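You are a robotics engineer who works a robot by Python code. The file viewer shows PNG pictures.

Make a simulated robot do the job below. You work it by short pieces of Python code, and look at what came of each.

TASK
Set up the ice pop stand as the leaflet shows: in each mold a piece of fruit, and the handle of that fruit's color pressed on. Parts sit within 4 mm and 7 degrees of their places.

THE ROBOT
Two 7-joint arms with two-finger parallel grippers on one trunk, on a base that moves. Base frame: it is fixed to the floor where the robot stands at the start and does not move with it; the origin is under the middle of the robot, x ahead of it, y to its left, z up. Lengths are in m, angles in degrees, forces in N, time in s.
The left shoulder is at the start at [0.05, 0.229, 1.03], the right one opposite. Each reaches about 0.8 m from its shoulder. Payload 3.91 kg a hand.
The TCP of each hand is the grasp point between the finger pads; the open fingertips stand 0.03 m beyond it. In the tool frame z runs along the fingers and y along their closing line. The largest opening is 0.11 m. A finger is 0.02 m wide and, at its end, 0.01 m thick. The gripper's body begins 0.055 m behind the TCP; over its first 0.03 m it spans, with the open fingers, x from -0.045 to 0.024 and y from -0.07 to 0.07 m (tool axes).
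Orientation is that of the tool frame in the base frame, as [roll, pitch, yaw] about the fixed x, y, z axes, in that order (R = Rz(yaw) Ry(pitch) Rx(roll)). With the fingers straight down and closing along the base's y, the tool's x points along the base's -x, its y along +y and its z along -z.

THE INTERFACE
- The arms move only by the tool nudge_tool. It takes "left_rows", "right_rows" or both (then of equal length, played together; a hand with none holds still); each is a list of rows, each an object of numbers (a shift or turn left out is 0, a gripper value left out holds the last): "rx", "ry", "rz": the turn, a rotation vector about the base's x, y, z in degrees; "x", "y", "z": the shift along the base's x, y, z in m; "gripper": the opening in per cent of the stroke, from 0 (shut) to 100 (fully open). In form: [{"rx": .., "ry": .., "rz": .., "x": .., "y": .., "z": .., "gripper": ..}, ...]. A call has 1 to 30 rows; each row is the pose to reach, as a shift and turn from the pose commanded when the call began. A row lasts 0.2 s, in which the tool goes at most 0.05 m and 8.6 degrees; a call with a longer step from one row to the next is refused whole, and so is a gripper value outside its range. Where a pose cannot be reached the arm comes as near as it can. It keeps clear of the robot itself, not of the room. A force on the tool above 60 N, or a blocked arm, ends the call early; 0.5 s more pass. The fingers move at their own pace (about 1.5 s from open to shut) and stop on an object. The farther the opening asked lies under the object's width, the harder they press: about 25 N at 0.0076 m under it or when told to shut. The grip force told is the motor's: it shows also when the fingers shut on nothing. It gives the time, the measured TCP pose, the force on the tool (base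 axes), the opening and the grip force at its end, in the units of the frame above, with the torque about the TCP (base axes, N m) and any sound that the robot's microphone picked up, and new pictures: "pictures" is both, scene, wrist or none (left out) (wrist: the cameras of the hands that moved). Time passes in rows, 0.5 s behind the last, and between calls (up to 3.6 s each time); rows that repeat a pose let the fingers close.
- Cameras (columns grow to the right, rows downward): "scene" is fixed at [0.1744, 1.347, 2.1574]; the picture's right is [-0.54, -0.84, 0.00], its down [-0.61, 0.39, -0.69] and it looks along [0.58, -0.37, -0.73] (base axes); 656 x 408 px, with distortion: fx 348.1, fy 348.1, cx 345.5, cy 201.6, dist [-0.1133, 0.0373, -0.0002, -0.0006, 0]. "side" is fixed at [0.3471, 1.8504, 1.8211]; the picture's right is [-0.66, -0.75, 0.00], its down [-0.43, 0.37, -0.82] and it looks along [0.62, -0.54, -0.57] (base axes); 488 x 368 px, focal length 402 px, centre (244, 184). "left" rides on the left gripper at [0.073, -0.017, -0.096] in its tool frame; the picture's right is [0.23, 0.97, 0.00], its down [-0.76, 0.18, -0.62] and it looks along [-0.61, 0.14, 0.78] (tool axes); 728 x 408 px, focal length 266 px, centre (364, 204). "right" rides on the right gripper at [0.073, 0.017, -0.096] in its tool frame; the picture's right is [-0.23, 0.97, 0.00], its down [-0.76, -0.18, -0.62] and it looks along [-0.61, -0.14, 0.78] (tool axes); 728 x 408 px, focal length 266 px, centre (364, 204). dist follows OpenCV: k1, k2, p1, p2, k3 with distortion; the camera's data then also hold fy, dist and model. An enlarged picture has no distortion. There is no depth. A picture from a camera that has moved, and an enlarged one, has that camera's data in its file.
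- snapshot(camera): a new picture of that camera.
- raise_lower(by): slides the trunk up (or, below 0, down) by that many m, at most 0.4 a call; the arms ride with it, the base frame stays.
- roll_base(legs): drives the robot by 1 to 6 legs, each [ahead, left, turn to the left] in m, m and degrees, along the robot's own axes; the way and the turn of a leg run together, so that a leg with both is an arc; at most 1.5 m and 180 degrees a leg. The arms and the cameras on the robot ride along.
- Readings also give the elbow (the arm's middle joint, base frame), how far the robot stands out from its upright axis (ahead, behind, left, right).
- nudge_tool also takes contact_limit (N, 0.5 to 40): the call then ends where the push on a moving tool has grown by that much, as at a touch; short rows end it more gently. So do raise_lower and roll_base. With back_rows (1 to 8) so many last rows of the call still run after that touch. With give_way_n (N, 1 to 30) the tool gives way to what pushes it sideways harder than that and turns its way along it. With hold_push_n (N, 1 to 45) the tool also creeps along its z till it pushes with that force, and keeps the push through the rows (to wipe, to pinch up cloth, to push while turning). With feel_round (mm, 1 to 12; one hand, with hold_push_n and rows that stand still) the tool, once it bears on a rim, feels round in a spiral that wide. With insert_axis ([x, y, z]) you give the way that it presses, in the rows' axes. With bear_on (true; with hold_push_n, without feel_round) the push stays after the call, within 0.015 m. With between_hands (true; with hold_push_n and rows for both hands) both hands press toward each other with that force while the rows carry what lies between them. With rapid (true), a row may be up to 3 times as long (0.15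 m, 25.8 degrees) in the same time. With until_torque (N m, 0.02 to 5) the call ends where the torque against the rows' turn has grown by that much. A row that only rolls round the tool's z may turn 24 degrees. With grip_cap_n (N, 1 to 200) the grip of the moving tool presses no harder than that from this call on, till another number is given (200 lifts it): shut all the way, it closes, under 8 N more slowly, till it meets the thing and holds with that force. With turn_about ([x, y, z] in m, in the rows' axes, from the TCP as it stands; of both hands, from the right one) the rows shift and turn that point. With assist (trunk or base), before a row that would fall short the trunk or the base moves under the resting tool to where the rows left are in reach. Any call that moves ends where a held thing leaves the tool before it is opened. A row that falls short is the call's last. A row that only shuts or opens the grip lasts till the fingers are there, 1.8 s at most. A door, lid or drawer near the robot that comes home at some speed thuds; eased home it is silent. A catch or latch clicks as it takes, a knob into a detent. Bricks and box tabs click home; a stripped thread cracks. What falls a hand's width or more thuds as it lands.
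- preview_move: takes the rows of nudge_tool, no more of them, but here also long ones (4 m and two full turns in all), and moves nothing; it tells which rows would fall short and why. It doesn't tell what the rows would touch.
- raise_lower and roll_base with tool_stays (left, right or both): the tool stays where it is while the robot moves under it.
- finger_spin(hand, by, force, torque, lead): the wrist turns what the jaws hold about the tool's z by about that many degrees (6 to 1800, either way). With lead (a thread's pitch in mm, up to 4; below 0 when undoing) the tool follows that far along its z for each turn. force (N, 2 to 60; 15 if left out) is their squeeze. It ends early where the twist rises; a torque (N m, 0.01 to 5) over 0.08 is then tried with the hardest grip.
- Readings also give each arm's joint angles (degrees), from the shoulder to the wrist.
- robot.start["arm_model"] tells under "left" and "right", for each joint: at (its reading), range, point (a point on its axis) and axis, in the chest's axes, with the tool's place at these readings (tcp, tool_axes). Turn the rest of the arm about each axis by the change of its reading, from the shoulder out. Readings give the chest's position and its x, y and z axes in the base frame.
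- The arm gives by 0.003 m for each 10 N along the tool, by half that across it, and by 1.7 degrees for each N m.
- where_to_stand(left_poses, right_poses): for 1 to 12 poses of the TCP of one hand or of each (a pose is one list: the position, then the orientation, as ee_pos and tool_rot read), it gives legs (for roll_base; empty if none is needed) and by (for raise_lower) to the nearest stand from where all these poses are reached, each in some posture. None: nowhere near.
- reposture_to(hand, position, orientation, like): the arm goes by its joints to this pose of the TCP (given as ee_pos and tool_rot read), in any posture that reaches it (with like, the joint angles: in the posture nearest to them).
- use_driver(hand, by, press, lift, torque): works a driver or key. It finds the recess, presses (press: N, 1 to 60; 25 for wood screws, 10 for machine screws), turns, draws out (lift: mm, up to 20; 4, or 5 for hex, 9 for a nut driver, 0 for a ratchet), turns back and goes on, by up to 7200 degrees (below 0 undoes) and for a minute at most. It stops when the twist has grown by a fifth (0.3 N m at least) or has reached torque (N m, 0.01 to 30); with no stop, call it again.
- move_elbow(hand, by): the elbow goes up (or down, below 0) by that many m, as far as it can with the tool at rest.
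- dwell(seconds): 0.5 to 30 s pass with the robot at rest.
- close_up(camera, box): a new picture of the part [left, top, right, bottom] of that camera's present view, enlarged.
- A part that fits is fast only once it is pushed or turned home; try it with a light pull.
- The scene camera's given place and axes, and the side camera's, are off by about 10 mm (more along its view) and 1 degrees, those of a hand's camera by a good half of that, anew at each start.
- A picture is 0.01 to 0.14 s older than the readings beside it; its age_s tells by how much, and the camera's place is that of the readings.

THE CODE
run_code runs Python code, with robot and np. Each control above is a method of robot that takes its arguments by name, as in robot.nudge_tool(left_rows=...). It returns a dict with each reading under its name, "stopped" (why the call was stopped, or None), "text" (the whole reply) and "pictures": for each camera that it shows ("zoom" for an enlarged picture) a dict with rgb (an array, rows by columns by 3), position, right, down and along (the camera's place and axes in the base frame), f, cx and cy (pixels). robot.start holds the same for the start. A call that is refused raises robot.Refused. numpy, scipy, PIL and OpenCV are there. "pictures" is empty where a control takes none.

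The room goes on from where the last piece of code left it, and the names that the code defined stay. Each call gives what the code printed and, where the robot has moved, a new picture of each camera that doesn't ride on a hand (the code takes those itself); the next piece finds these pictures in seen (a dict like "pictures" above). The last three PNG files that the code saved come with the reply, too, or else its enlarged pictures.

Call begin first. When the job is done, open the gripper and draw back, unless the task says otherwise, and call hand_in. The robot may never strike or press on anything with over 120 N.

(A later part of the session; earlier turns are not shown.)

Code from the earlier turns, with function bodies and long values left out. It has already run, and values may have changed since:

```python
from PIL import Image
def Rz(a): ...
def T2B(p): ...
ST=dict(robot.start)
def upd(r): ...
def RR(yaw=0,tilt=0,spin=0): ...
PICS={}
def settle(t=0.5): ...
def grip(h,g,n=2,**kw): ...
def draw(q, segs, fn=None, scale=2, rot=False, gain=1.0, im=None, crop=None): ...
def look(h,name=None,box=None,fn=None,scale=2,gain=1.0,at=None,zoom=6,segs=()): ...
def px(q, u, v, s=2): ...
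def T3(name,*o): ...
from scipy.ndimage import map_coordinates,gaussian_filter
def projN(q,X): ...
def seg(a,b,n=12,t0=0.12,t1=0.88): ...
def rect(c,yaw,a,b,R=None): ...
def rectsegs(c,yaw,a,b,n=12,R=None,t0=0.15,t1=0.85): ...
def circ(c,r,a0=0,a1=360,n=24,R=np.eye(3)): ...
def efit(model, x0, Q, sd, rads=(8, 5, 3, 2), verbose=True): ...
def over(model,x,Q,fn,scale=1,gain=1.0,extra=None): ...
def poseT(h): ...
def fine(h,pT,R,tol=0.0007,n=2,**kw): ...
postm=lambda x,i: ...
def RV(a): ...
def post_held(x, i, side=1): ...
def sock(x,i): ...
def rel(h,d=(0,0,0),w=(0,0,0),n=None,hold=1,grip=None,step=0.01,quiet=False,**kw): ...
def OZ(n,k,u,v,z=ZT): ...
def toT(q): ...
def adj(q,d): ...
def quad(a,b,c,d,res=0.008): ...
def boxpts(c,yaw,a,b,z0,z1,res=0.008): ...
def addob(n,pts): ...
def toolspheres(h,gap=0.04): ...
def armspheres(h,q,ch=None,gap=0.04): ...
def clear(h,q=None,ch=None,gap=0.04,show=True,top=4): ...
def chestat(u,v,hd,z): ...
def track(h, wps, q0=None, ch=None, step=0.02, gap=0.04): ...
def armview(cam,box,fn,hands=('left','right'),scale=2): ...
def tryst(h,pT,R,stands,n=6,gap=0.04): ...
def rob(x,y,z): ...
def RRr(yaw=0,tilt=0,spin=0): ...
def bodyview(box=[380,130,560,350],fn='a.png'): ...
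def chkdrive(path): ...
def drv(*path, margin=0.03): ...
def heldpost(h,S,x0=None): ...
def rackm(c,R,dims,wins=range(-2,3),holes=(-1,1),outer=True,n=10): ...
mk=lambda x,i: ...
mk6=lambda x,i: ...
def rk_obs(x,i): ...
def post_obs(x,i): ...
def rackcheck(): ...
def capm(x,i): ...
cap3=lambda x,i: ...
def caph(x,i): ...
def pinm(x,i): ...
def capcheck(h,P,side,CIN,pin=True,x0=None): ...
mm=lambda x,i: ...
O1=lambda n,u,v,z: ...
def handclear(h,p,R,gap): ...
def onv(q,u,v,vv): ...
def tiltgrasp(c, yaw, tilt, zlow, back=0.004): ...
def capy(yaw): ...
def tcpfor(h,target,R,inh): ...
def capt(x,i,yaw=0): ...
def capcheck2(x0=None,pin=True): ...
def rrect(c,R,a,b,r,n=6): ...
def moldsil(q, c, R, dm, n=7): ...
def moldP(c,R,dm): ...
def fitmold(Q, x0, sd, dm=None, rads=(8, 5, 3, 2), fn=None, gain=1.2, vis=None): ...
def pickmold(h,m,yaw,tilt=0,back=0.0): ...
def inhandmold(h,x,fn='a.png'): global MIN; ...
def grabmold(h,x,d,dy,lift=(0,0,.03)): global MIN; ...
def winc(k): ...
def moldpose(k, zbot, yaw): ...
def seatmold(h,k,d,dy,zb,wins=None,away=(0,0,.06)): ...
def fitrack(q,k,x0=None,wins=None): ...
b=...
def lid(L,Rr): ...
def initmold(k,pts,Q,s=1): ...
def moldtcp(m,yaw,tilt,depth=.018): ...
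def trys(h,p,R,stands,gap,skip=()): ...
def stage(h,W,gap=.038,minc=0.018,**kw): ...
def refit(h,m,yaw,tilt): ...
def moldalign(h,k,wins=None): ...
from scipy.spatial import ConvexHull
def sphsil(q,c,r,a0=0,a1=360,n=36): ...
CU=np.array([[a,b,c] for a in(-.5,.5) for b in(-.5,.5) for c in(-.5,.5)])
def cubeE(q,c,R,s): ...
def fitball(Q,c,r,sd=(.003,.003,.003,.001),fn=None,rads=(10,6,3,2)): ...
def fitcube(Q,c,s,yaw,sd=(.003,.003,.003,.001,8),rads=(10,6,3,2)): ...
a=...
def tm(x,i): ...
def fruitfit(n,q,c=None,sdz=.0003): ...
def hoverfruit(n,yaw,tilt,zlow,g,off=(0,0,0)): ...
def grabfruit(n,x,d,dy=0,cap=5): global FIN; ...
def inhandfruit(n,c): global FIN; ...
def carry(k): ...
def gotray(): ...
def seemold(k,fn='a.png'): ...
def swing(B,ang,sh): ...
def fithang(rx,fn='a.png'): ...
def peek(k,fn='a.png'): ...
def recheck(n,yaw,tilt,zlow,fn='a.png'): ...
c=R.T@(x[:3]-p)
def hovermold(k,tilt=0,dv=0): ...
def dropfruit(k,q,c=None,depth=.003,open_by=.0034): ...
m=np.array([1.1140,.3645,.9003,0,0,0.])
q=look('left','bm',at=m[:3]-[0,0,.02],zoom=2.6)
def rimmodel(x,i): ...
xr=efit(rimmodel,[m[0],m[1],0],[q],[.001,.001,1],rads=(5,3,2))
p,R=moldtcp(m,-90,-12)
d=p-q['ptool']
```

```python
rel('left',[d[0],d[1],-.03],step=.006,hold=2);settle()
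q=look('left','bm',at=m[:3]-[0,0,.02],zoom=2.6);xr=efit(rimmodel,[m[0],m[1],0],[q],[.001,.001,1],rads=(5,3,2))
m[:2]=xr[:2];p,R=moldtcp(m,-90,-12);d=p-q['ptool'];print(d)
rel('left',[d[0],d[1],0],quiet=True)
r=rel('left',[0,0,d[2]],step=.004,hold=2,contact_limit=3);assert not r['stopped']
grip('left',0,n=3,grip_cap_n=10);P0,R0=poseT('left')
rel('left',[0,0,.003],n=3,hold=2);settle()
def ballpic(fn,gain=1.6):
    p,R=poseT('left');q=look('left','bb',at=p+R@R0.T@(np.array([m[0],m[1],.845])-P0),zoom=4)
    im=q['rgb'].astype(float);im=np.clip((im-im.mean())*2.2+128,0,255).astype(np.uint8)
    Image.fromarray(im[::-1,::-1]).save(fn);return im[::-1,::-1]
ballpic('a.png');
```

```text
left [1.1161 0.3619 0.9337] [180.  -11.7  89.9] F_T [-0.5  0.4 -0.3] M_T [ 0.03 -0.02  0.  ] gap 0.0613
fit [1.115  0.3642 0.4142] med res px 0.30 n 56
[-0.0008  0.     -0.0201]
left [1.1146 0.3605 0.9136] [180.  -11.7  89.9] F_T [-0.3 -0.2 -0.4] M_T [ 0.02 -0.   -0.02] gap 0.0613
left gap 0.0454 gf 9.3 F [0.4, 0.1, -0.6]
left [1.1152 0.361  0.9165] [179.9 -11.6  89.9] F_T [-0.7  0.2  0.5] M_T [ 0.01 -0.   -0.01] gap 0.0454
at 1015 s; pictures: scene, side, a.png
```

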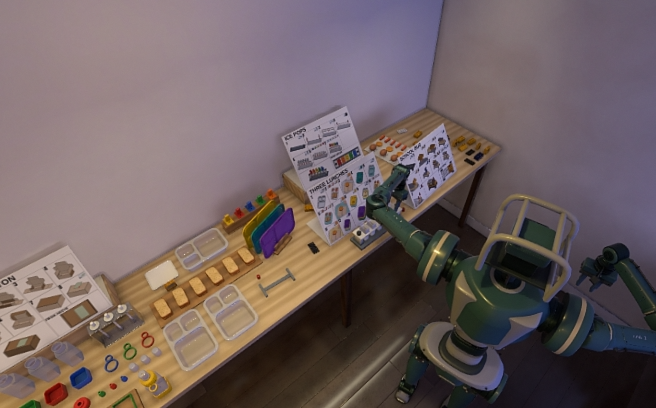

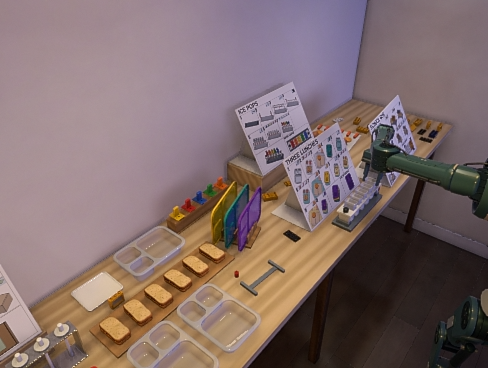

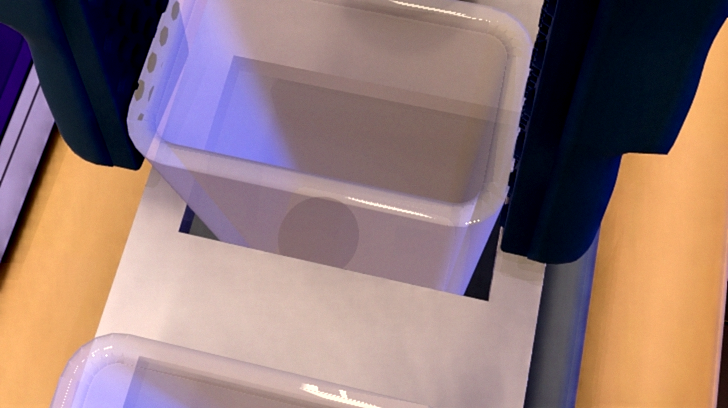

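```python
def tip(th,n=1,up=1):
    p,R=poseT('left');piv=np.array([m[0],m[1],.869]);rows=[]
    for f in [ (i+1)/up for i in range(up)]+[1]*(n-1)+[1-(i+1)/up for i in range(up)]+[0]:
        w=np.array([0,-th*f,0]);a=T2B(piv+RV(w)@(p-piv)-p);b=T2B(w)
        rows.append(dict(x=float(a[0]),y=float(a[1]),z=float(a[2]),rx=float(b[0]),ry=float(b[1]),rz=float(b[2])))
    r=upd(robot.nudge_tool(left_rows=rows));settle(1)
    print(th,n,poseT('left')[0],ST['left_ft_force'],r['stopped'])
ims=[]
for th in (1.5,2.5):
    tip(th,1);ims.append(ballpic('b.png'))
Image.fromarray(np.hstack(ims)).save('b.png')
```

```text
1.5 1 [1.1135 0.3616 0.9166] [-0.7, 0.3, 0.8] None
2.5 1 [1.1134 0.3616 0.9167] [0.5, 0.2, -1.1] None
at 1019 s; pictures: scene, side, b.png
```

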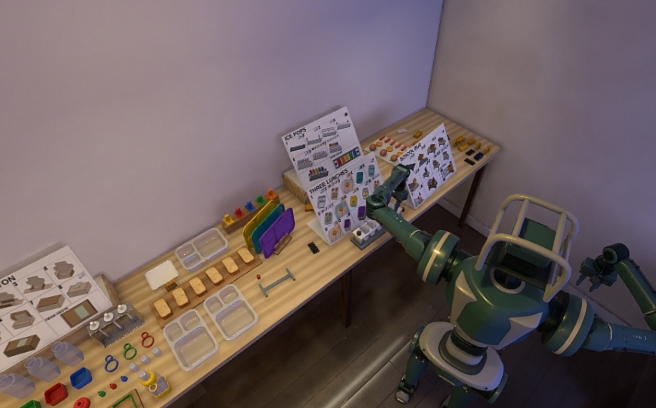

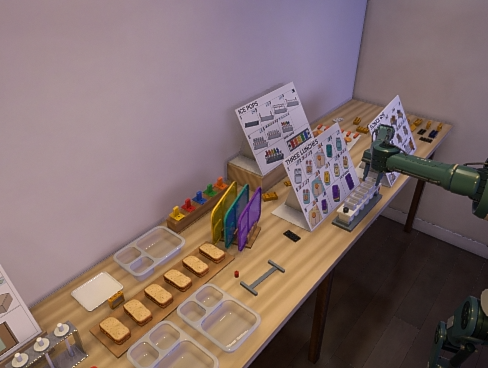

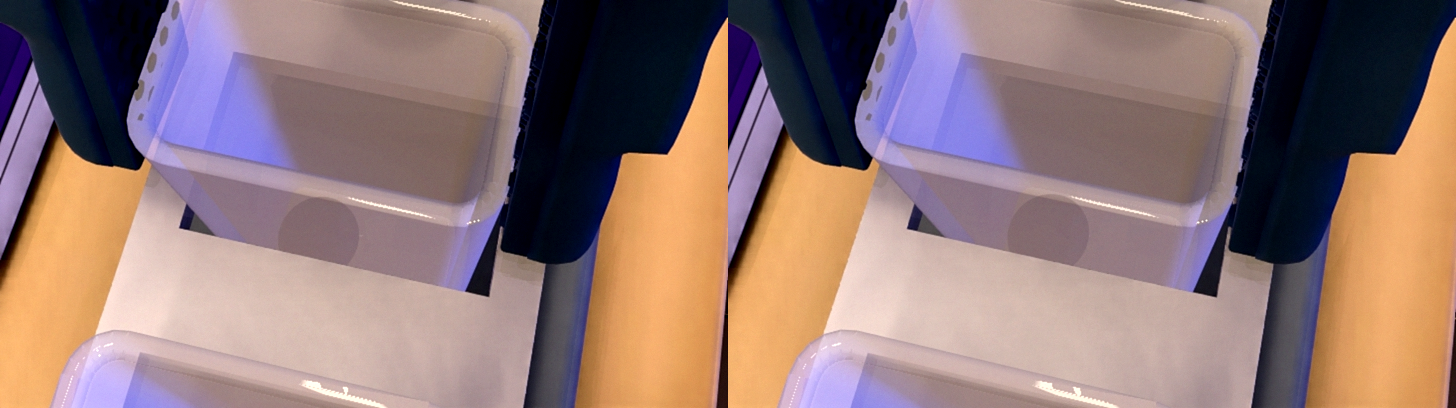

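```python
ims=[]
for th,n in ((2.5,3),(4,2)):
    tip(th,n,2);ims.append(ballpic('b.png'))
Image.fromarray(np.hstack(ims)).save('b.png')
```

```text
2.5 3 [1.1147 0.3624 0.9163] [0.2, 1.1, 0.2] None
4 2 [1.1135 0.3607 0.9153] [-0.3, 0.0, -0.6] None
at 1024 s; pictures: scene, side, b.png
```

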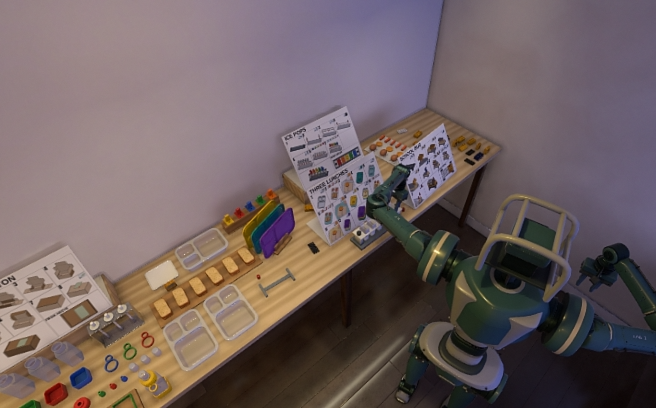

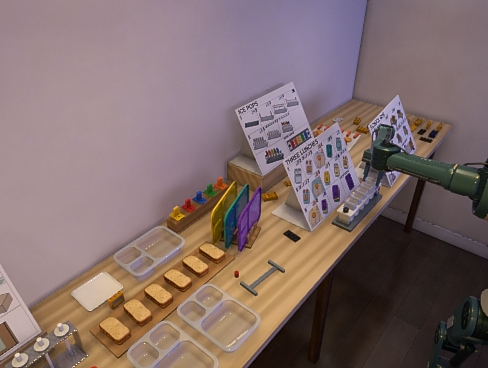

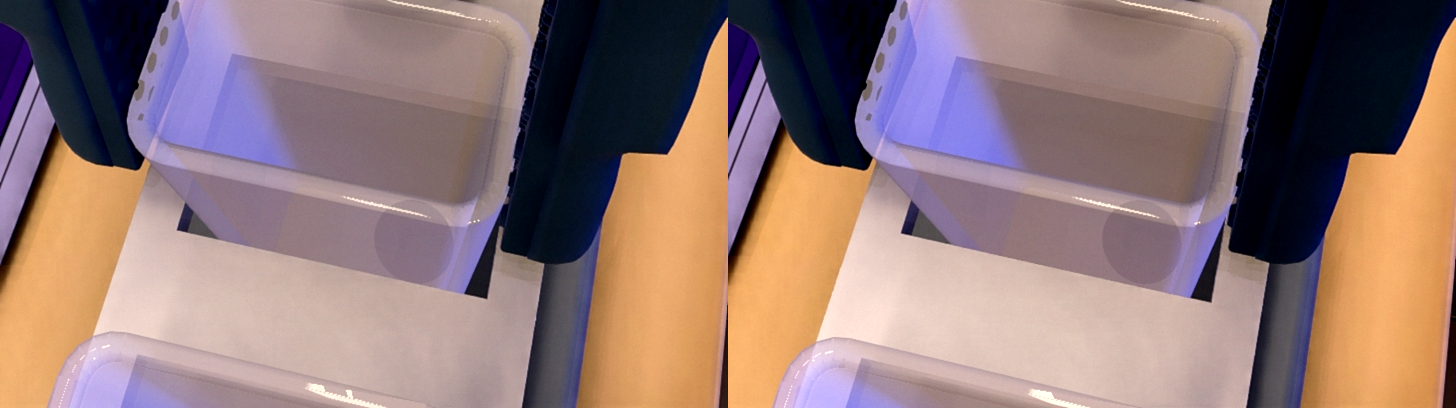

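```python
def ballx(im):
    g=gaussian_filter(im.astype(float).sum(2),1.2);best=[]
    for x in range(305,430):
        for y in range(222,250,2):
            a=np.radians(np.r_[np.arange(-20,31,5),np.arange(160,205,5)])
            i=map_coordinates(g,[y+36*np.sin(a),x+36*np.cos(a)],order=1);o=map_coordinates(g,[y+44*np.sin(a),x+44*np.cos(a)],order=1)
            dd=o-i;best.append((min(np.median(dd[:11]),np.median(dd[11:])),x,y))
    return max(best)
print(ballx(ims[1]))
log=[]
for th,n in ((-2.5,1),(-3,1),(-2.2,2),(-2.5,2)):
    tip(th,n,1);im=ballpic('b.png');s=ballx(im);print('  ball',s);log.append(im)
    if s[1]<400: break
Image.fromarray(np.hstack(log[-2:])).save('b.png')
```

```text
(np.float64(45.940661328589954), 415, 240)
-2.5 1 [1.1127 0.3615 0.9169] [0.6, -0.2, -0.5] None
  ball (np.float64(44.05309804860201), 416, 230)
-3 1 [1.1146 0.3608 0.9156] [0.3, 1.2, -0.2] None
  ball (np.float64(40.344034071585384), 415, 246)
-2.2 2 [1.1148 0.362  0.9166] [-0.3, 0.7, 0.2] None
  ball (np.float64(41.54363291746773), 414, 242)
-2.5 2 [1.1137 0.361  0.9169] [0.6, -0.2, -0.2] None
  ball (np.float64(44.12792384082809), 413, 238)
at 1031 s; pictures: scene, side, b.png
```

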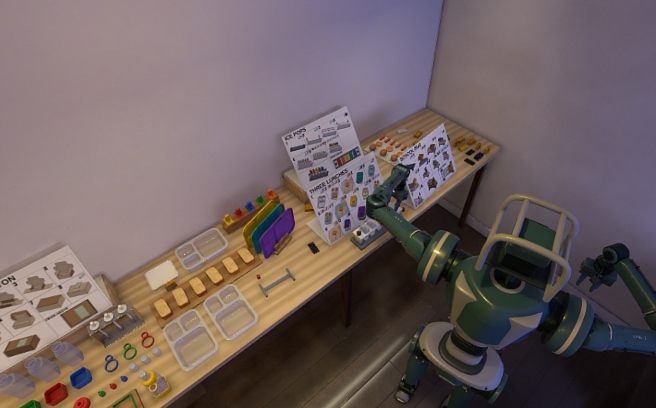

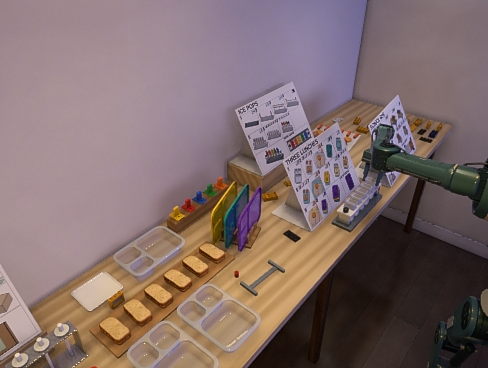

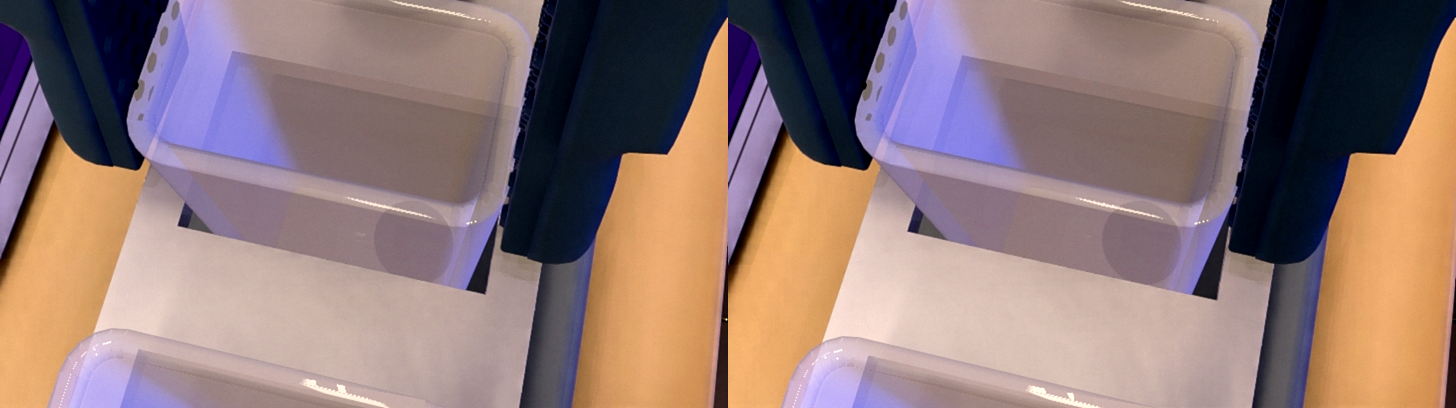

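```python
th=-2.8;x0=414;log=[]
for it in range(10):
    tip(th,2,1);im=ballpic('b.png');s=ballx(im);print('  ball',s);log.append(im)
    if s[1]<379: break
    if x0-s[1]<6: th-=.3
    x0=s[1]
    if th<-5: break
Image.fromarray(np.hstack(log[-2:])).save('b.png')
```

```text
-2.8 2 [1.1147 0.3614 0.9155] [-0.1, 0.3, -0.6] None
  ball (np.float64(41.55019185281208), 414, 238)
-3.0999999999999996 2 [1.1143 0.3611 0.9152] [0.5, -1.0, -0.4] None
  ball (np.float64(40.09324394431542), 413, 242)
-3.3999999999999995 2 [1.1145 0.3613 0.9155] [-0.2, 0.4, -0.5] None
  ball (np.float64(38.55521518767824), 410, 240)
-3.6999999999999993 2 [1.1149 0.3614 0.9153] [-0.3, -0.8, 0.1] None
  ball (np.float64(41.439832930344096), 410, 240)
-3.999999999999999 2 [1.1151 0.3615 0.9154] [-0.8, 1.2, -0.3] None
  ball (np.float64(42.8179043217782), 407, 242)
-4.299999999999999 2 [1.1151 0.3618 0.9153] [0.3, -0.6, -0.2] None
  ball (np.float64(40.88984598095465), 327, 222)
at 1044 s; pictures: scene, side, b.png
```

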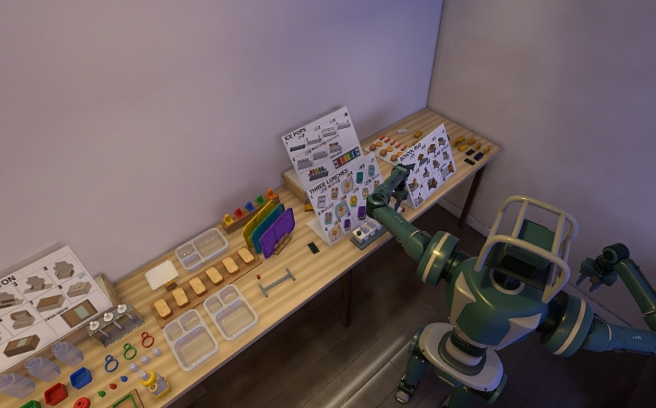

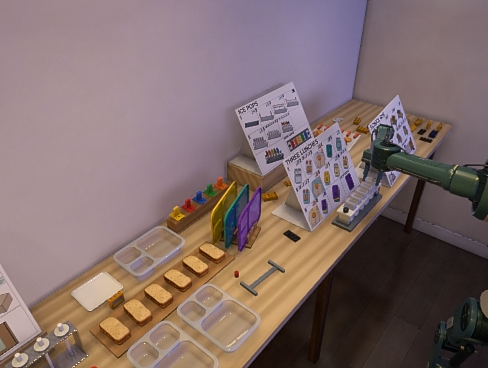

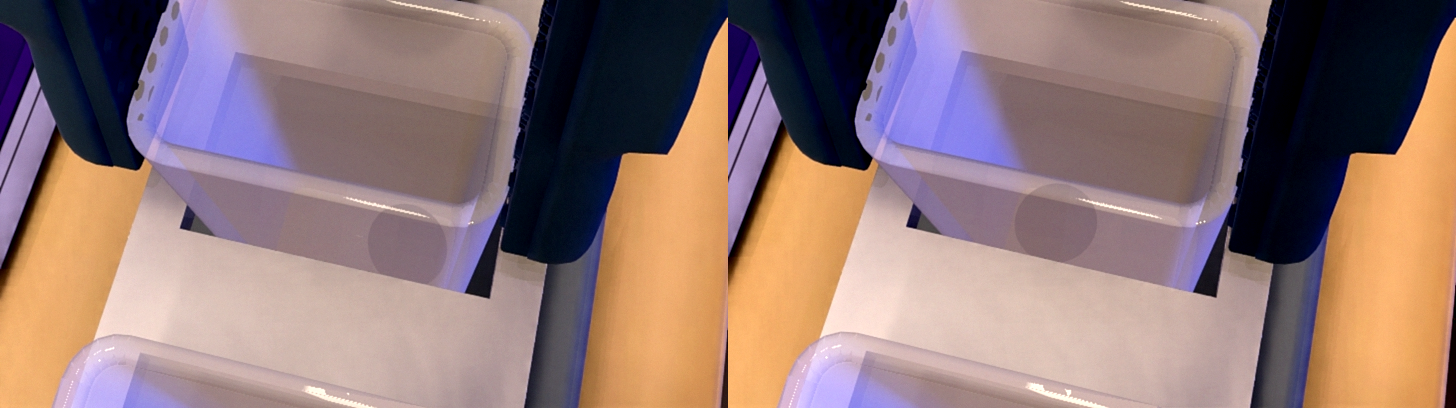

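```python
amp={1:2.9,-1:4.2};x0=327;log=[]
for it in range(24):
    sgn=1 if x0<367 else -1
    tip(sgn*amp[sgn],1,1);im=ballpic('b.png');s=ballx(im);print('  ball',s);log.append(im)
    if abs(s[1]-367)<=11: break
    mv=(s[1]-x0)*sgn
    if mv<4: amp[sgn]+=.3
    elif (s[1]-367)*sgn>0: amp[sgn]-=.25
    x0=s[1]
    if amp[sgn]>7: break
Image.fromarray(np.hstack(log[-2:])).save('b.png')
```

```text
2.9 1 [1.1143 0.3615 0.9153] [0.6, 0.7, -0.2] None
  ball (np.float64(41.13591013689893), 337, 226)
2.9 1 [1.1153 0.3618 0.9169] [-0.4, -0.4, -1.0] None
  ball (np.float64(37.97257280530465), 337, 224)
3.1999999999999997 1 [1.1152 0.3613 0.9154] [-0.3, -0.2, 0.1] None
  ball (np.float64(42.88402675156391), 338, 222)
3.4999999999999996 1 [1.1136 0.362  0.9163] [-0.4, -0.6, 0.3] None
  ball (np.float64(37.55033343791382), 338, 222)
3.7999999999999994 1 [1.115  0.3627 0.9157] [-0.2, -1.2, -0.4] None
  ball (np.float64(39.822860239834085), 338, 224)
4.1 1 [1.1175 0.362  0.916 ] [-0.6, 0.3, -0.2] None
  ball (np.float64(40.54732654626167), 337, 228)
4.3999999999999995 1 [1.1167 0.3618 0.916 ] [-1.0, -0.6, 0.7] None
  ball (np.float64(42.50883087935364), 338, 224)
4.699999999999999 1 [1.1152 0.3633 0.9162] [-0.8, -0.4, -0.5] None
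  ball (np.float64(43.59684761636498), 338, 226)
4.999999999999999 1 [1.1151 0.3631 0.9163] [-0.4, -0.5, -0.5] None
  ball (np.float64(41.67185269544507), 338, 222)
5.299999999999999 1 [1.1142 0.3621 0.9158] [-1.0, -0.6, -0.4] None
  ball (np.float64(40.75247725461611), 338, 224)
5.599999999999999 1 [1.1144 0.3617 0.9156] [-0.6, 0.5, 0.1] None
  ball (np.float64(37.71961856905875), 338, 222)
5.899999999999999 1 [1.1148 0.3607 0.9156] [0.3, -0.7, 0.0] None
  ball (np.float64(39.931679271866585), 339, 222)
6.199999999999998 1 [1.1146 0.3603 0.9159] [0.0, -0.6, 0.5] None
  ball (np.float64(41.90238840659367), 339, 224)
6.499999999999998 1 [1.1153 0.3623 0.9173] [-0.6, 0.1, 0.1] None
  ball (np.float64(41.02255501013326), 340, 224)
6.799999999999998 1 [1.1157 0.3627 0.9173] [-0.1, -0.7, -0.7] None
  ball (np.float64(36.98344206629747), 341, 224)
at 1072 s; pictures: scene, side, b.png
```

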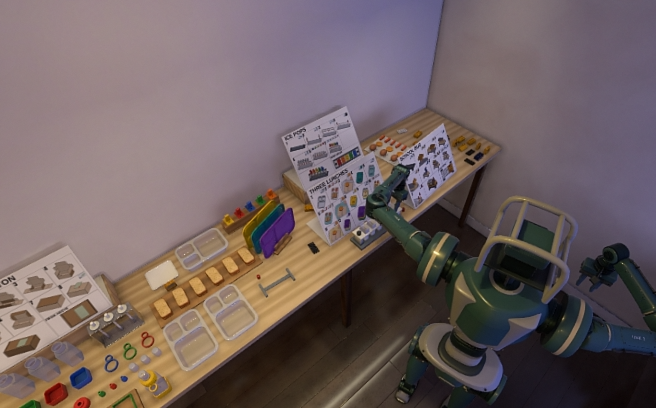

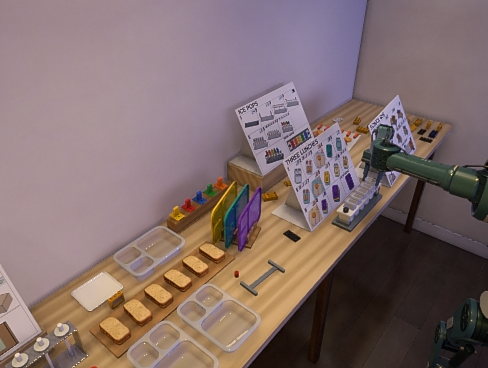

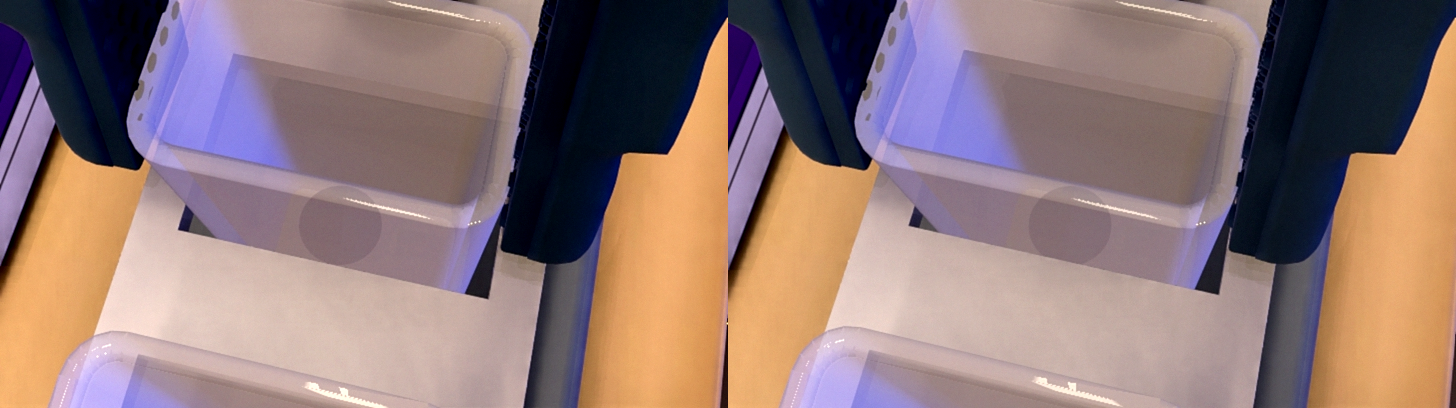

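```python
amp={1:2.0,-1:3.6};x0=341;log=[]
for it in range(20):
    sgn=1 if x0<367 else -1
    tip(sgn*amp[sgn],2,1);im=ballpic('b.png');s=ballx(im);print('  ball',s);log.append(im)
    if abs(s[1]-367)<=11: break
    mv=(s[1]-x0)*sgn
    if mv<3: amp[sgn]+=.2
    elif (s[1]-367)*sgn>0: amp[sgn]-=.2
    x0=s[1]
    if amp[sgn]>5.5: break
Image.fromarray(np.hstack(log[-2:])).save('b.png')
```

```text
2.0 2 [1.1157 0.3626 0.9171] [-0.1, -0.1, -0.3] None
  ball (np.float64(40.94952788738732), 360, 230)
at 1074 s; pictures: scene, side, b.png
```

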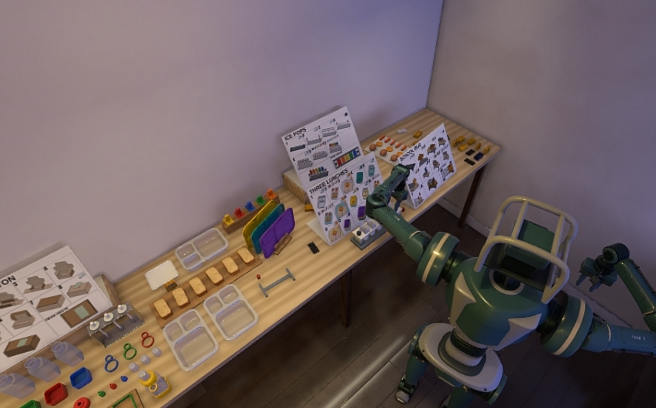

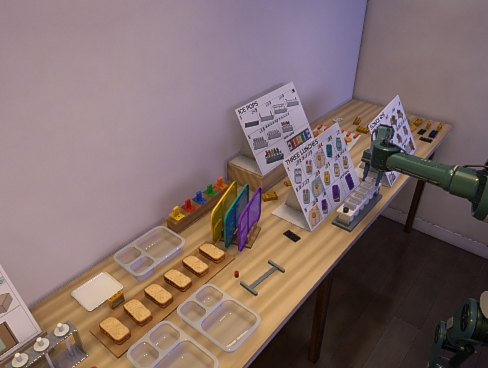

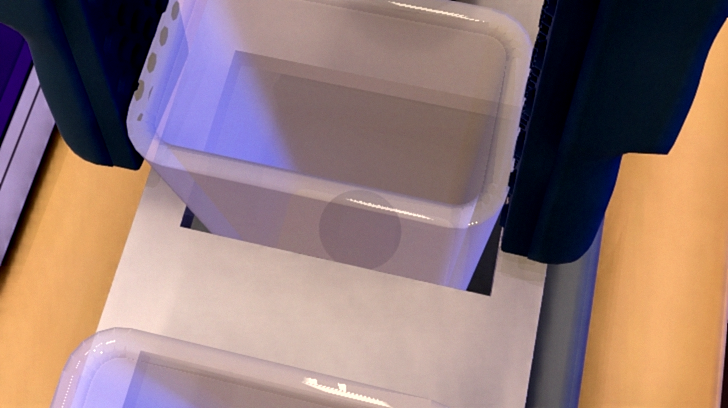

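```python
r=rel('left',[-.0008,-.001,-.006],step=.0007,contact_limit=2.5)
im=ballpic('b.png');print(ballx(im))
grip('left',54,n=3);rel('left',[0,0,.05],step=.008);settle()
peek(-2,'a.png')
```

```text
STOPPED: stopped in row 7 (left hand): the force on the tool changed by as much as was asked; the commanded pose now lies on the row's line, as far along as the tool got
left [1.1149 0.362  0.9133] [179.9 -11.6  89.9] F_T [-0.  -0.1  1. ] M_T [-0.   -0.03  0.  ] gap 0.0456
(np.float64(39.5439111644572), 360, 226)
left gap 0.0595 gf 0.0 F [-0.4, 0.3, -0.1]
left [1.1144 0.3615 0.9622] [179.9 -11.7  90. ] F_T [-0.3  0.6 -0.1] M_T [-0.02 -0.01 -0.03] gap 0.0595
left clear [(0.051, 'stand', 'finger'), (0.095, 'bus', 'hand'), (0.116, 'lunch', 'finger'), (0.337, 'ice', 'hand')]
   q [77.2, 81.9, -77.2, 78.6, 88.2, -89.7, -16.6] z 1.1876
left clear [(0.039, 'bus', 'hand'), (0.055, 'stand', 'finger'), (0.109, 'lunch', 'finger'), (0.327, 'ice', 'hand')]
   q [81.4, 65.3, -77.9, 57.8, 81.0, -101.4, -21.1] z 1.1876
[1.1047 0.371  1.0937]
at 1083 s; pictures: scene, side, b.png, a.png
```

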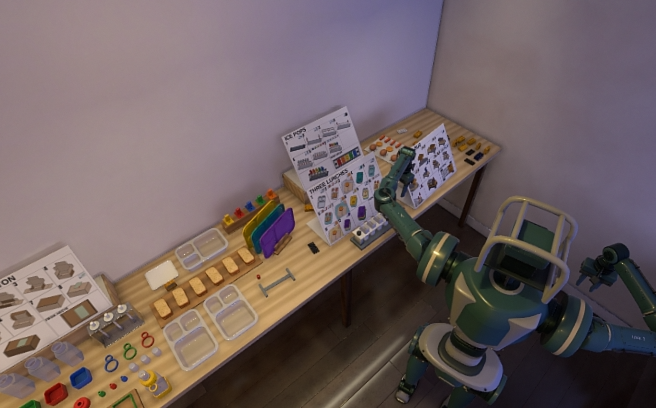

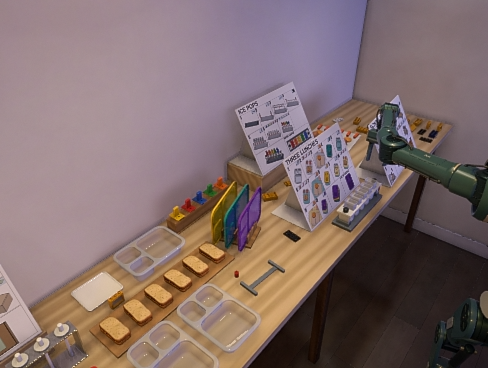

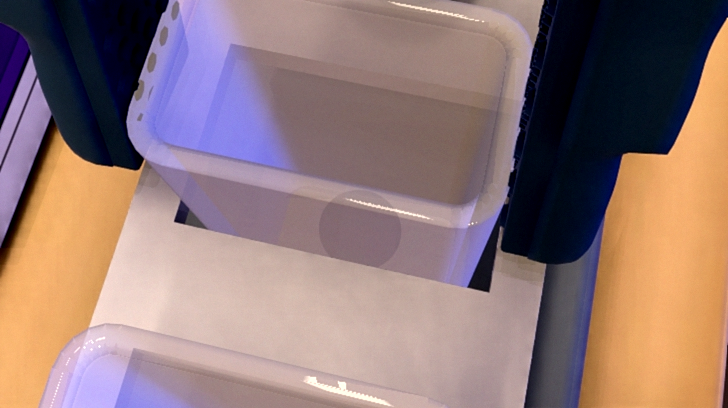

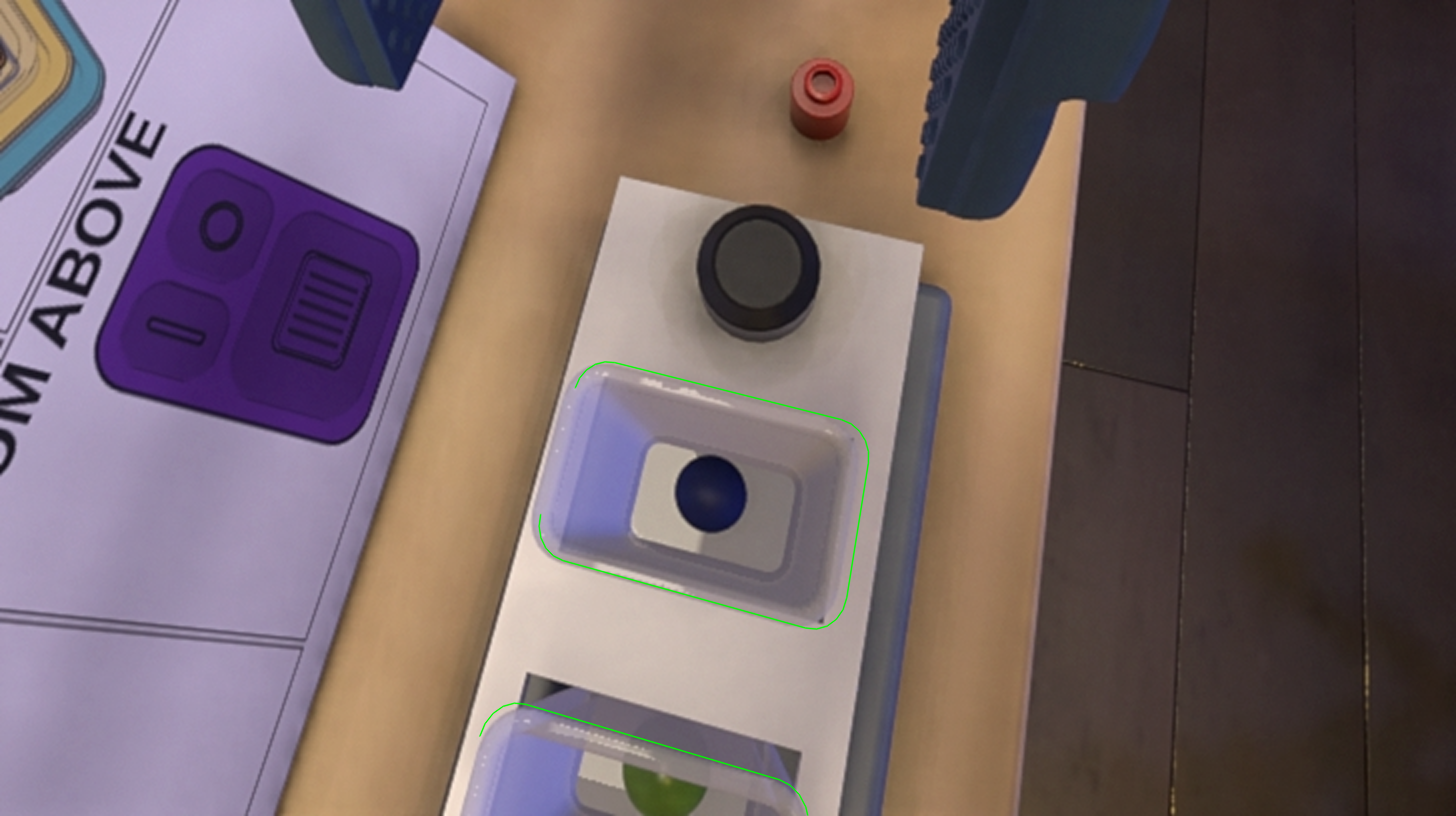

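```python
for k,f in zip(['Ha','Hb','Hc'],'abc'): draw(PICS[k],[],f+'.png',2,True,1.2);print(PICS[k]['position'])
```

```text
[1.2518 1.1895 1.2073]
[1.2943 0.9685 1.2605]
[1.275  0.7623 1.2587]
at 1083 s; pictures: a.png, b.png, c.png
```

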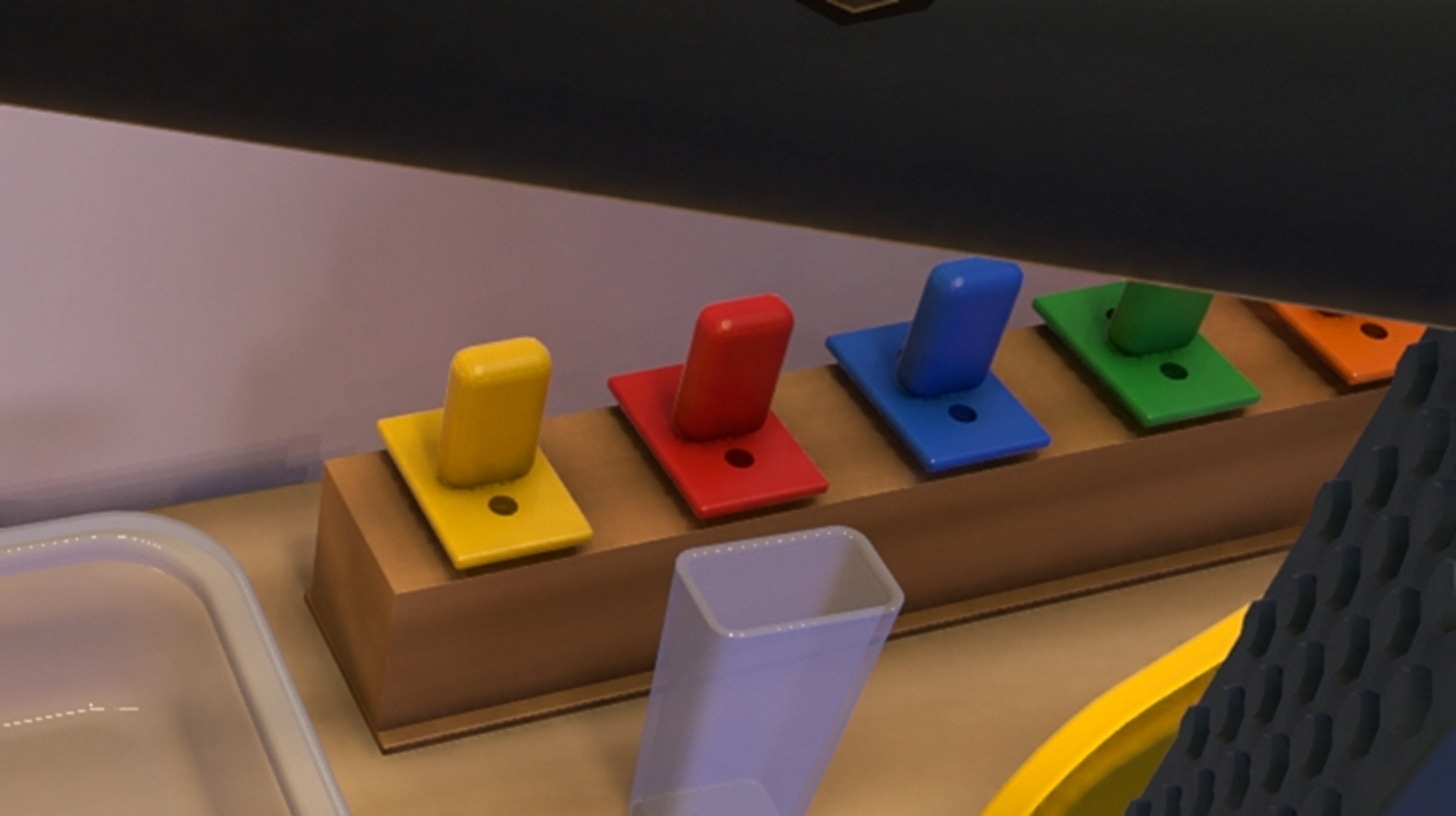

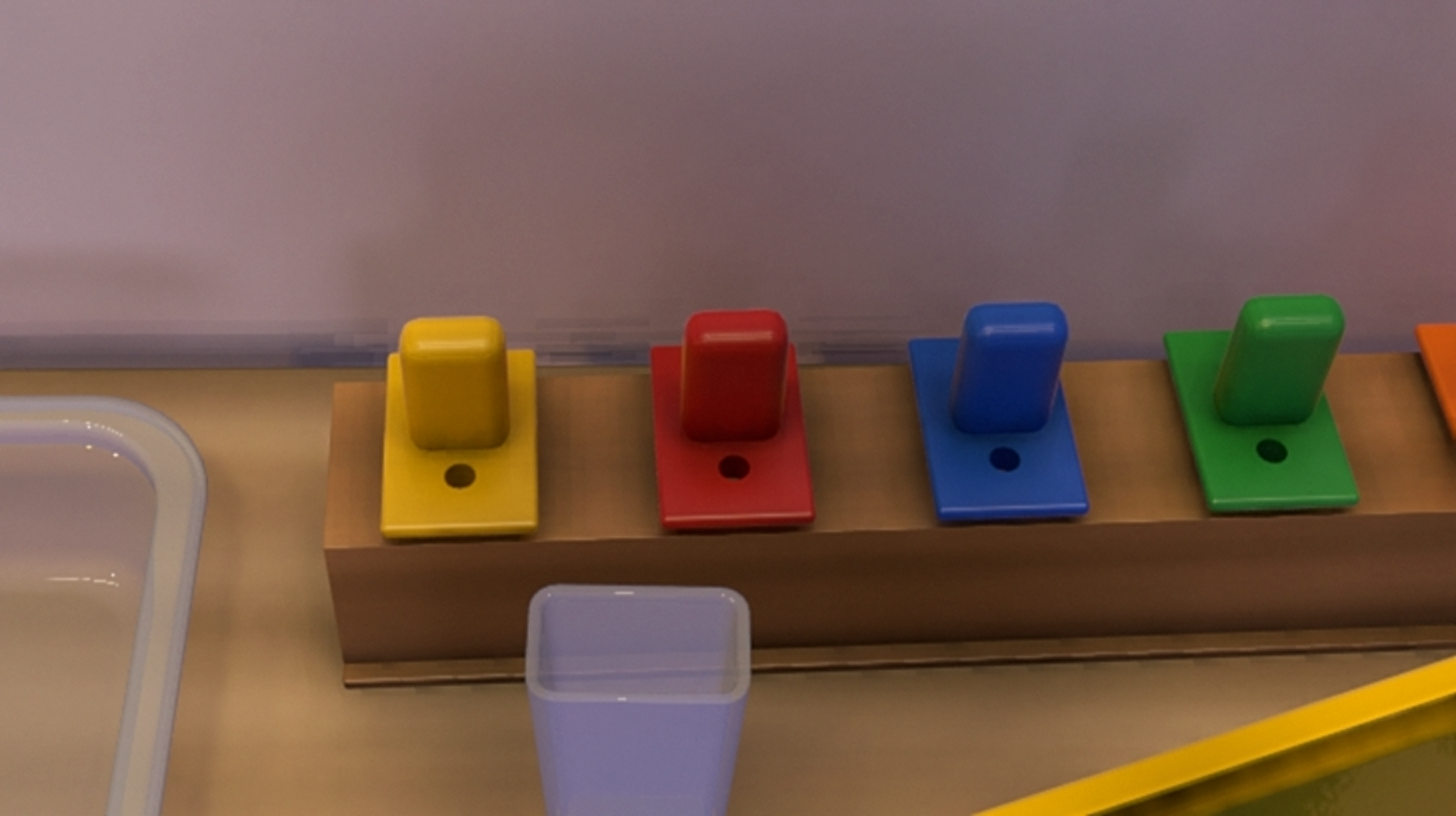

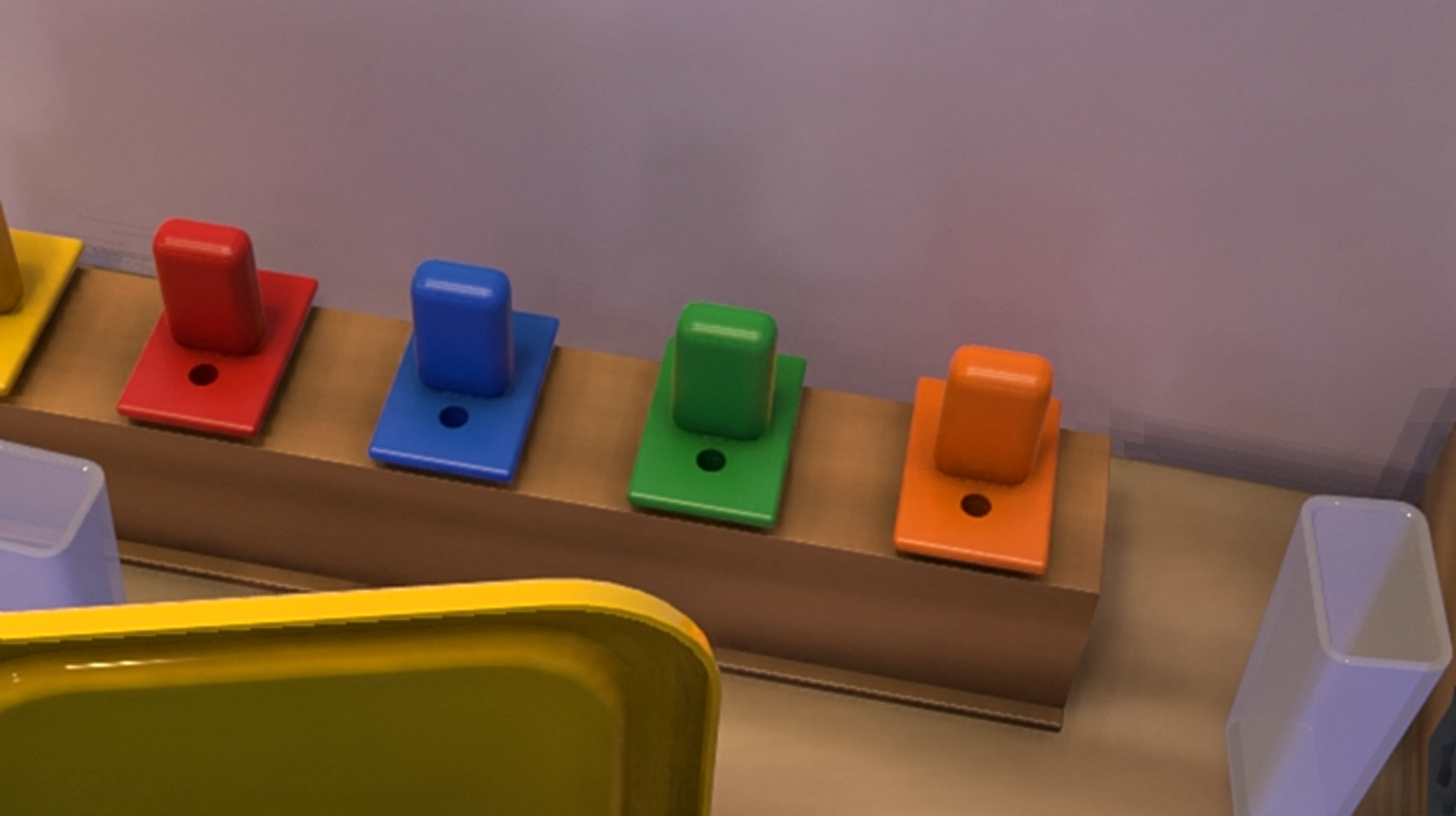

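```python
from matplotlib.path import Path as MPath
def rboxE(q,c,R,dm,r):
    P=np.array(c)+CU*(np.array(dm)-2*r)@R.T;uv=projN(q,P);v=ConvexHull(uv).vertices;return list(zip(v,np.roll(v,-1)))
def rboxS(q,c,R,dm,r,E,n=12,lo=.08,hi=.92):
    P=np.array(c)+CU*(np.array(dm)-2*r)@R.T;o=[]
    for a,b in E:
        L=np.linalg.norm(P[a]-P[b])
        if L<.003: continue
        nn=np.cross(P[b]-P[a],P[a]-q['position']);nn/=np.linalg.norm(nn)
        if nn@(P[a]-c)<0: nn=-nn
        o.append(seg(P[a]+nn*r,P[b]+nn*r,max(4,int(L/.002)),lo,hi))
    return o
# D: plate a,b,t, tab c,d,h, hole offset, hole radius
def hparts(c,R,D): return (c-R[:,2]*D[2]/2,D[:3],.0008),(c+R[:,2]*(D[5]/2-.004),(D[3],D[4],D[5]+.008),.0038)
def hplan(q,c,R,D,occ=None,tab=True):
    (c1,d1,r1),(c2,d2,r2)=hparts(c,R,D);E1=rboxE(q,c1,R,d1,r1);E2=rboxE(q,c2,R,d2,r2)
    S=hlines(q,c,R,D,(E1,E2,None))
    uv=projN(q,c+R[:,2]*D[5]/2+CU*[D[3]+.002,D[4]+.002,D[5]+.002]@R.T);hull=MPath(uv[ConvexHull(uv).vertices]);M=[]
    n1=len(rboxS(q,c1,R,d1,r1,E1))
    for i,s in enumerate(S):
        u=projN(q,s);istab=n1<=i<len(S)-2
        ok=(((s-c)@R[:,2]>.004)&tab) if istab else ~hull.contains_points(u)
        if occ is not None:
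            for hl in occ: ok=ok&~hl.contains_points(u)
        M.append(ok)
    return E1,E2,M
def hlines(q,c,R,D,plan):
    (c1,d1,r1),(c2,d2,r2)=hparts(c,R,D);E1,E2,M=plan
    def S_(c,dm,r,E,ns):
        P=np.array(c)+CU*(np.array(dm)-2*r)@R.T;o=[]
        for a,b in E:
            ax=np.argmax(np.abs(CU[a]-CU[b]));n=ns[ax]
            if n==0: continue
            nn=np.cross(P[b]-P[a],P[a]-q['position']);nn/=np.linalg.norm(nn)
            if nn@(P[a]-c)<0: nn=-nn
            o.append(seg(P[a]+nn*r,P[b]+nn*r,n,.06,.94))
        return o
    S=S_(c1,d1,r1,E1,(24,18,0))+S_(c2,d2,r2,E2,(3,8,14))+[circ(c+R[:,0]*s*D[6],D[7],0,345,16,R) for s in(-1,1)]
    if M is None: return S
    return [s[k] for s,k in zip(S,M) if k.sum()>=3]
def fithandle(Q,x0,sd,D=None,rads=(8,5,3,2),occ=None,fn=None,gain=1.2,tab=True):
    x=np.array(x0,float);RM=lambda x:RV([x[3],x[4],0])@Rz(x[5]);DD=lambda x:x[6:] if D is None else D
    for rr in(rads[:2],rads[2:]):
        PL=[hplan(q,x[:3],RM(x),DD(x),occ,tab) for q in Q]
        mm=lambda x,i:hlines(Q[i],x[:3],RM(x),DD(x),PL[i])
        x=efit(mm,x,Q,sd,rr,verbose=rr==rads[2:])
    if fn: over(mm,x,Q,fn,gain=gain,scale=1 if len(Q)>1 else 2)
    return x
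a=T3('fl',('Ha',700,513),('Hb',661,522),('Hc',118,407));b=T3('fr',('Ha',828,484),('Hb',815,517),('Hc',256,431));c=T3('bl',('Ha',608,381),('Hb',650,348));d=T3('br',('Hb',797,345),('Hc',319,280))
T3('hole',('Ha',739,458),('Hb',734,467),('Hc',203,374));print((a+b+c+d)/4,np.linalg.norm(a-b),np.linalg.norm(a-c))
```

```text
Traceback (most recent call last):
  File "code180", line 1, in <module>
    from matplotlib.path import Path as MPath
ModuleNotFoundError: No module named 'matplotlib'
at 1083 s; pictures: none, as the robot has not moved
```

```python
class MPath:
    def __init__(s,uv): s.eq=ConvexHull(uv).equations
    def contains_points(s,u): return (u@s.eq[:,:2].T+s.eq[:,2]<=0).all(1)
def rboxE(q,c,R,dm,r):
    P=np.array(c)+CU*(np.array(dm)-2*r)@R.T;uv=projN(q,P);v=ConvexHull(uv).vertices;return list(zip(v,np.roll(v,-1)))
# D: plate a,b,t, tab c,d,h, hole offset, hole radius
def hparts(c,R,D): return (c-R[:,2]*D[2]/2,D[:3],.0008),(c+R[:,2]*(D[5]/2-.004),(D[3],D[4],D[5]+.008),.0038)
def hlines(q,c,R,D,plan):
    (c1,d1,r1),(c2,d2,r2)=hparts(c,R,D);E1,E2,M=plan
    def S_(c,dm,r,E,ns):
        P=np.array(c)+CU*(np.array(dm)-2*r)@R.T;o=[]
        for a,b in E:
            ax=np.argmax(np.abs(CU[a]-CU[b]));n=ns[ax]
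            if n==0: continue
            nn=np.cross(P[b]-P[a],P[a]-q['position']);nn/=np.linalg.norm(nn)
            if nn@(P[a]-c)<0: nn=-nn
            o.append(seg(P[a]+nn*r,P[b]+nn*r,n,.06,.94))
        return o
    S1=S_(c1,d1,r1,E1,(24,18,0));S2=S_(c2,d2,r2,E2,(3,8,14));S=S1+S2+[circ(c+R[:,0]*s*D[6],D[7],0,345,16,R) for s in(-1,1)]
    if M is None: return S,len(S1)
    return [s[k] for s,k in zip(S,M) if k.sum()>=3]
def hplan(q,c,R,D,occ=None,tab=True):
    (c1,d1,r1),(c2,d2,r2)=hparts(c,R,D);E1=rboxE(q,c1,R,d1,r1);E2=rboxE(q,c2,R,d2,r2)
    S,n1=hlines(q,c,R,D,(E1,E2,None))
    hull=MPath(projN(q,c+R[:,2]*D[5]/2+CU*[D[3]+.001,D[4]+.001,D[5]]@R.T));M=[]
    for i,s in enumerate(S):
        u=projN(q,s);istab=n1<=i<len(S)-2
        ok=(((s-c)@R[:,2]>.004)&tab) if istab else ~hull.contains_points(u)
        for hl in (occ or []): ok=ok&~hl.contains_points(u)
        M.append(ok)
    return E1,E2,M
def fithandle(Q,x0,sd,D=None,rads=(8,5,3,2),occ=None,fn=None,gain=1.2,tab=True):
    x=np.array(x0,float);RM=lambda x:RV([x[3],x[4],0])@Rz(x[5]);DD=lambda x:x[6:] if D is None else D
    for rr in(rads[:2],rads[2:]):
        PL=[hplan(q,x[:3],RM(x),DD(x),occ,tab) for q in Q]
        mm=lambda x,i:hlines(Q[i],x[:3],RM(x),DD(x),PL[i])
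        x=efit(mm,x,Q,sd,rr,verbose=rr==rads[2:])
    if fn: over(mm,x,Q,fn,gain=gain,scale=1 if len(Q)>1 else 2)
    return x
a=T3('fl',('Ha',700,513),('Hb',661,522),('Hc',118,407));b=T3('fr',('Ha',828,484),('Hb',815,517),('Hc',256,431));c=T3('bl',('Ha',608,381),('Hb',650,348));d=T3('br',('Hb',797,345),('Hc',319,280))
T3('hole',('Ha',739,458),('Hb',734,467),('Hc',203,374));cc=(a+b+c+d)/4;print(cc,np.linalg.norm(a-b),np.linalg.norm(a-c))
Q=[PICS[k] for k in('Ha','Hb','Hc')]
D0=[.056,.037,.003,.013,.025,.034,.0135,.0035]
for c0,f in((cc,'a.png'),(cc+[.0017,-.0645,0],'b.png')):
    x=fithandle(Q,[*c0,0,0,1.5,*D0],[.003,.003,.003,.01,.01,2,.003,.003,.0007,.002,.002,.003,.002,.0007],fn=f)
```

```text
fl [1.5826 0.9546 0.862 ] [0.15 0.59 0.45]
fr [1.5835 0.9192 0.8623] [0.4  0.55 0.72]
bl [1.636  0.9557 0.8615] [0.4 0.4]
br [1.6335 0.9199 0.8649] [0.51 0.51]
hole [1.5967 0.9375 0.8639] [0.25 0.8  0.76]
[1.6089 0.9373 0.8627] 0.035443051983783905 0.05339786487241887
fit [ 1.6093  0.9377  0.8637 -0.0016 -0.0029  0.9111  0.0504  0.0355  0.003   0.0119  0.0224  0.0371  0.0124  0.0035] med res px 0.44 n 342
fit [ 1.6109  0.8738  0.8635 -0.0038  0.0032  1.8651  0.0537  0.0355  0.0026  0.0115  0.0231  0.0381  0.0119  0.0034] med res px 0.46 n 340
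at 1083 s; pictures: a.png, b.png
```

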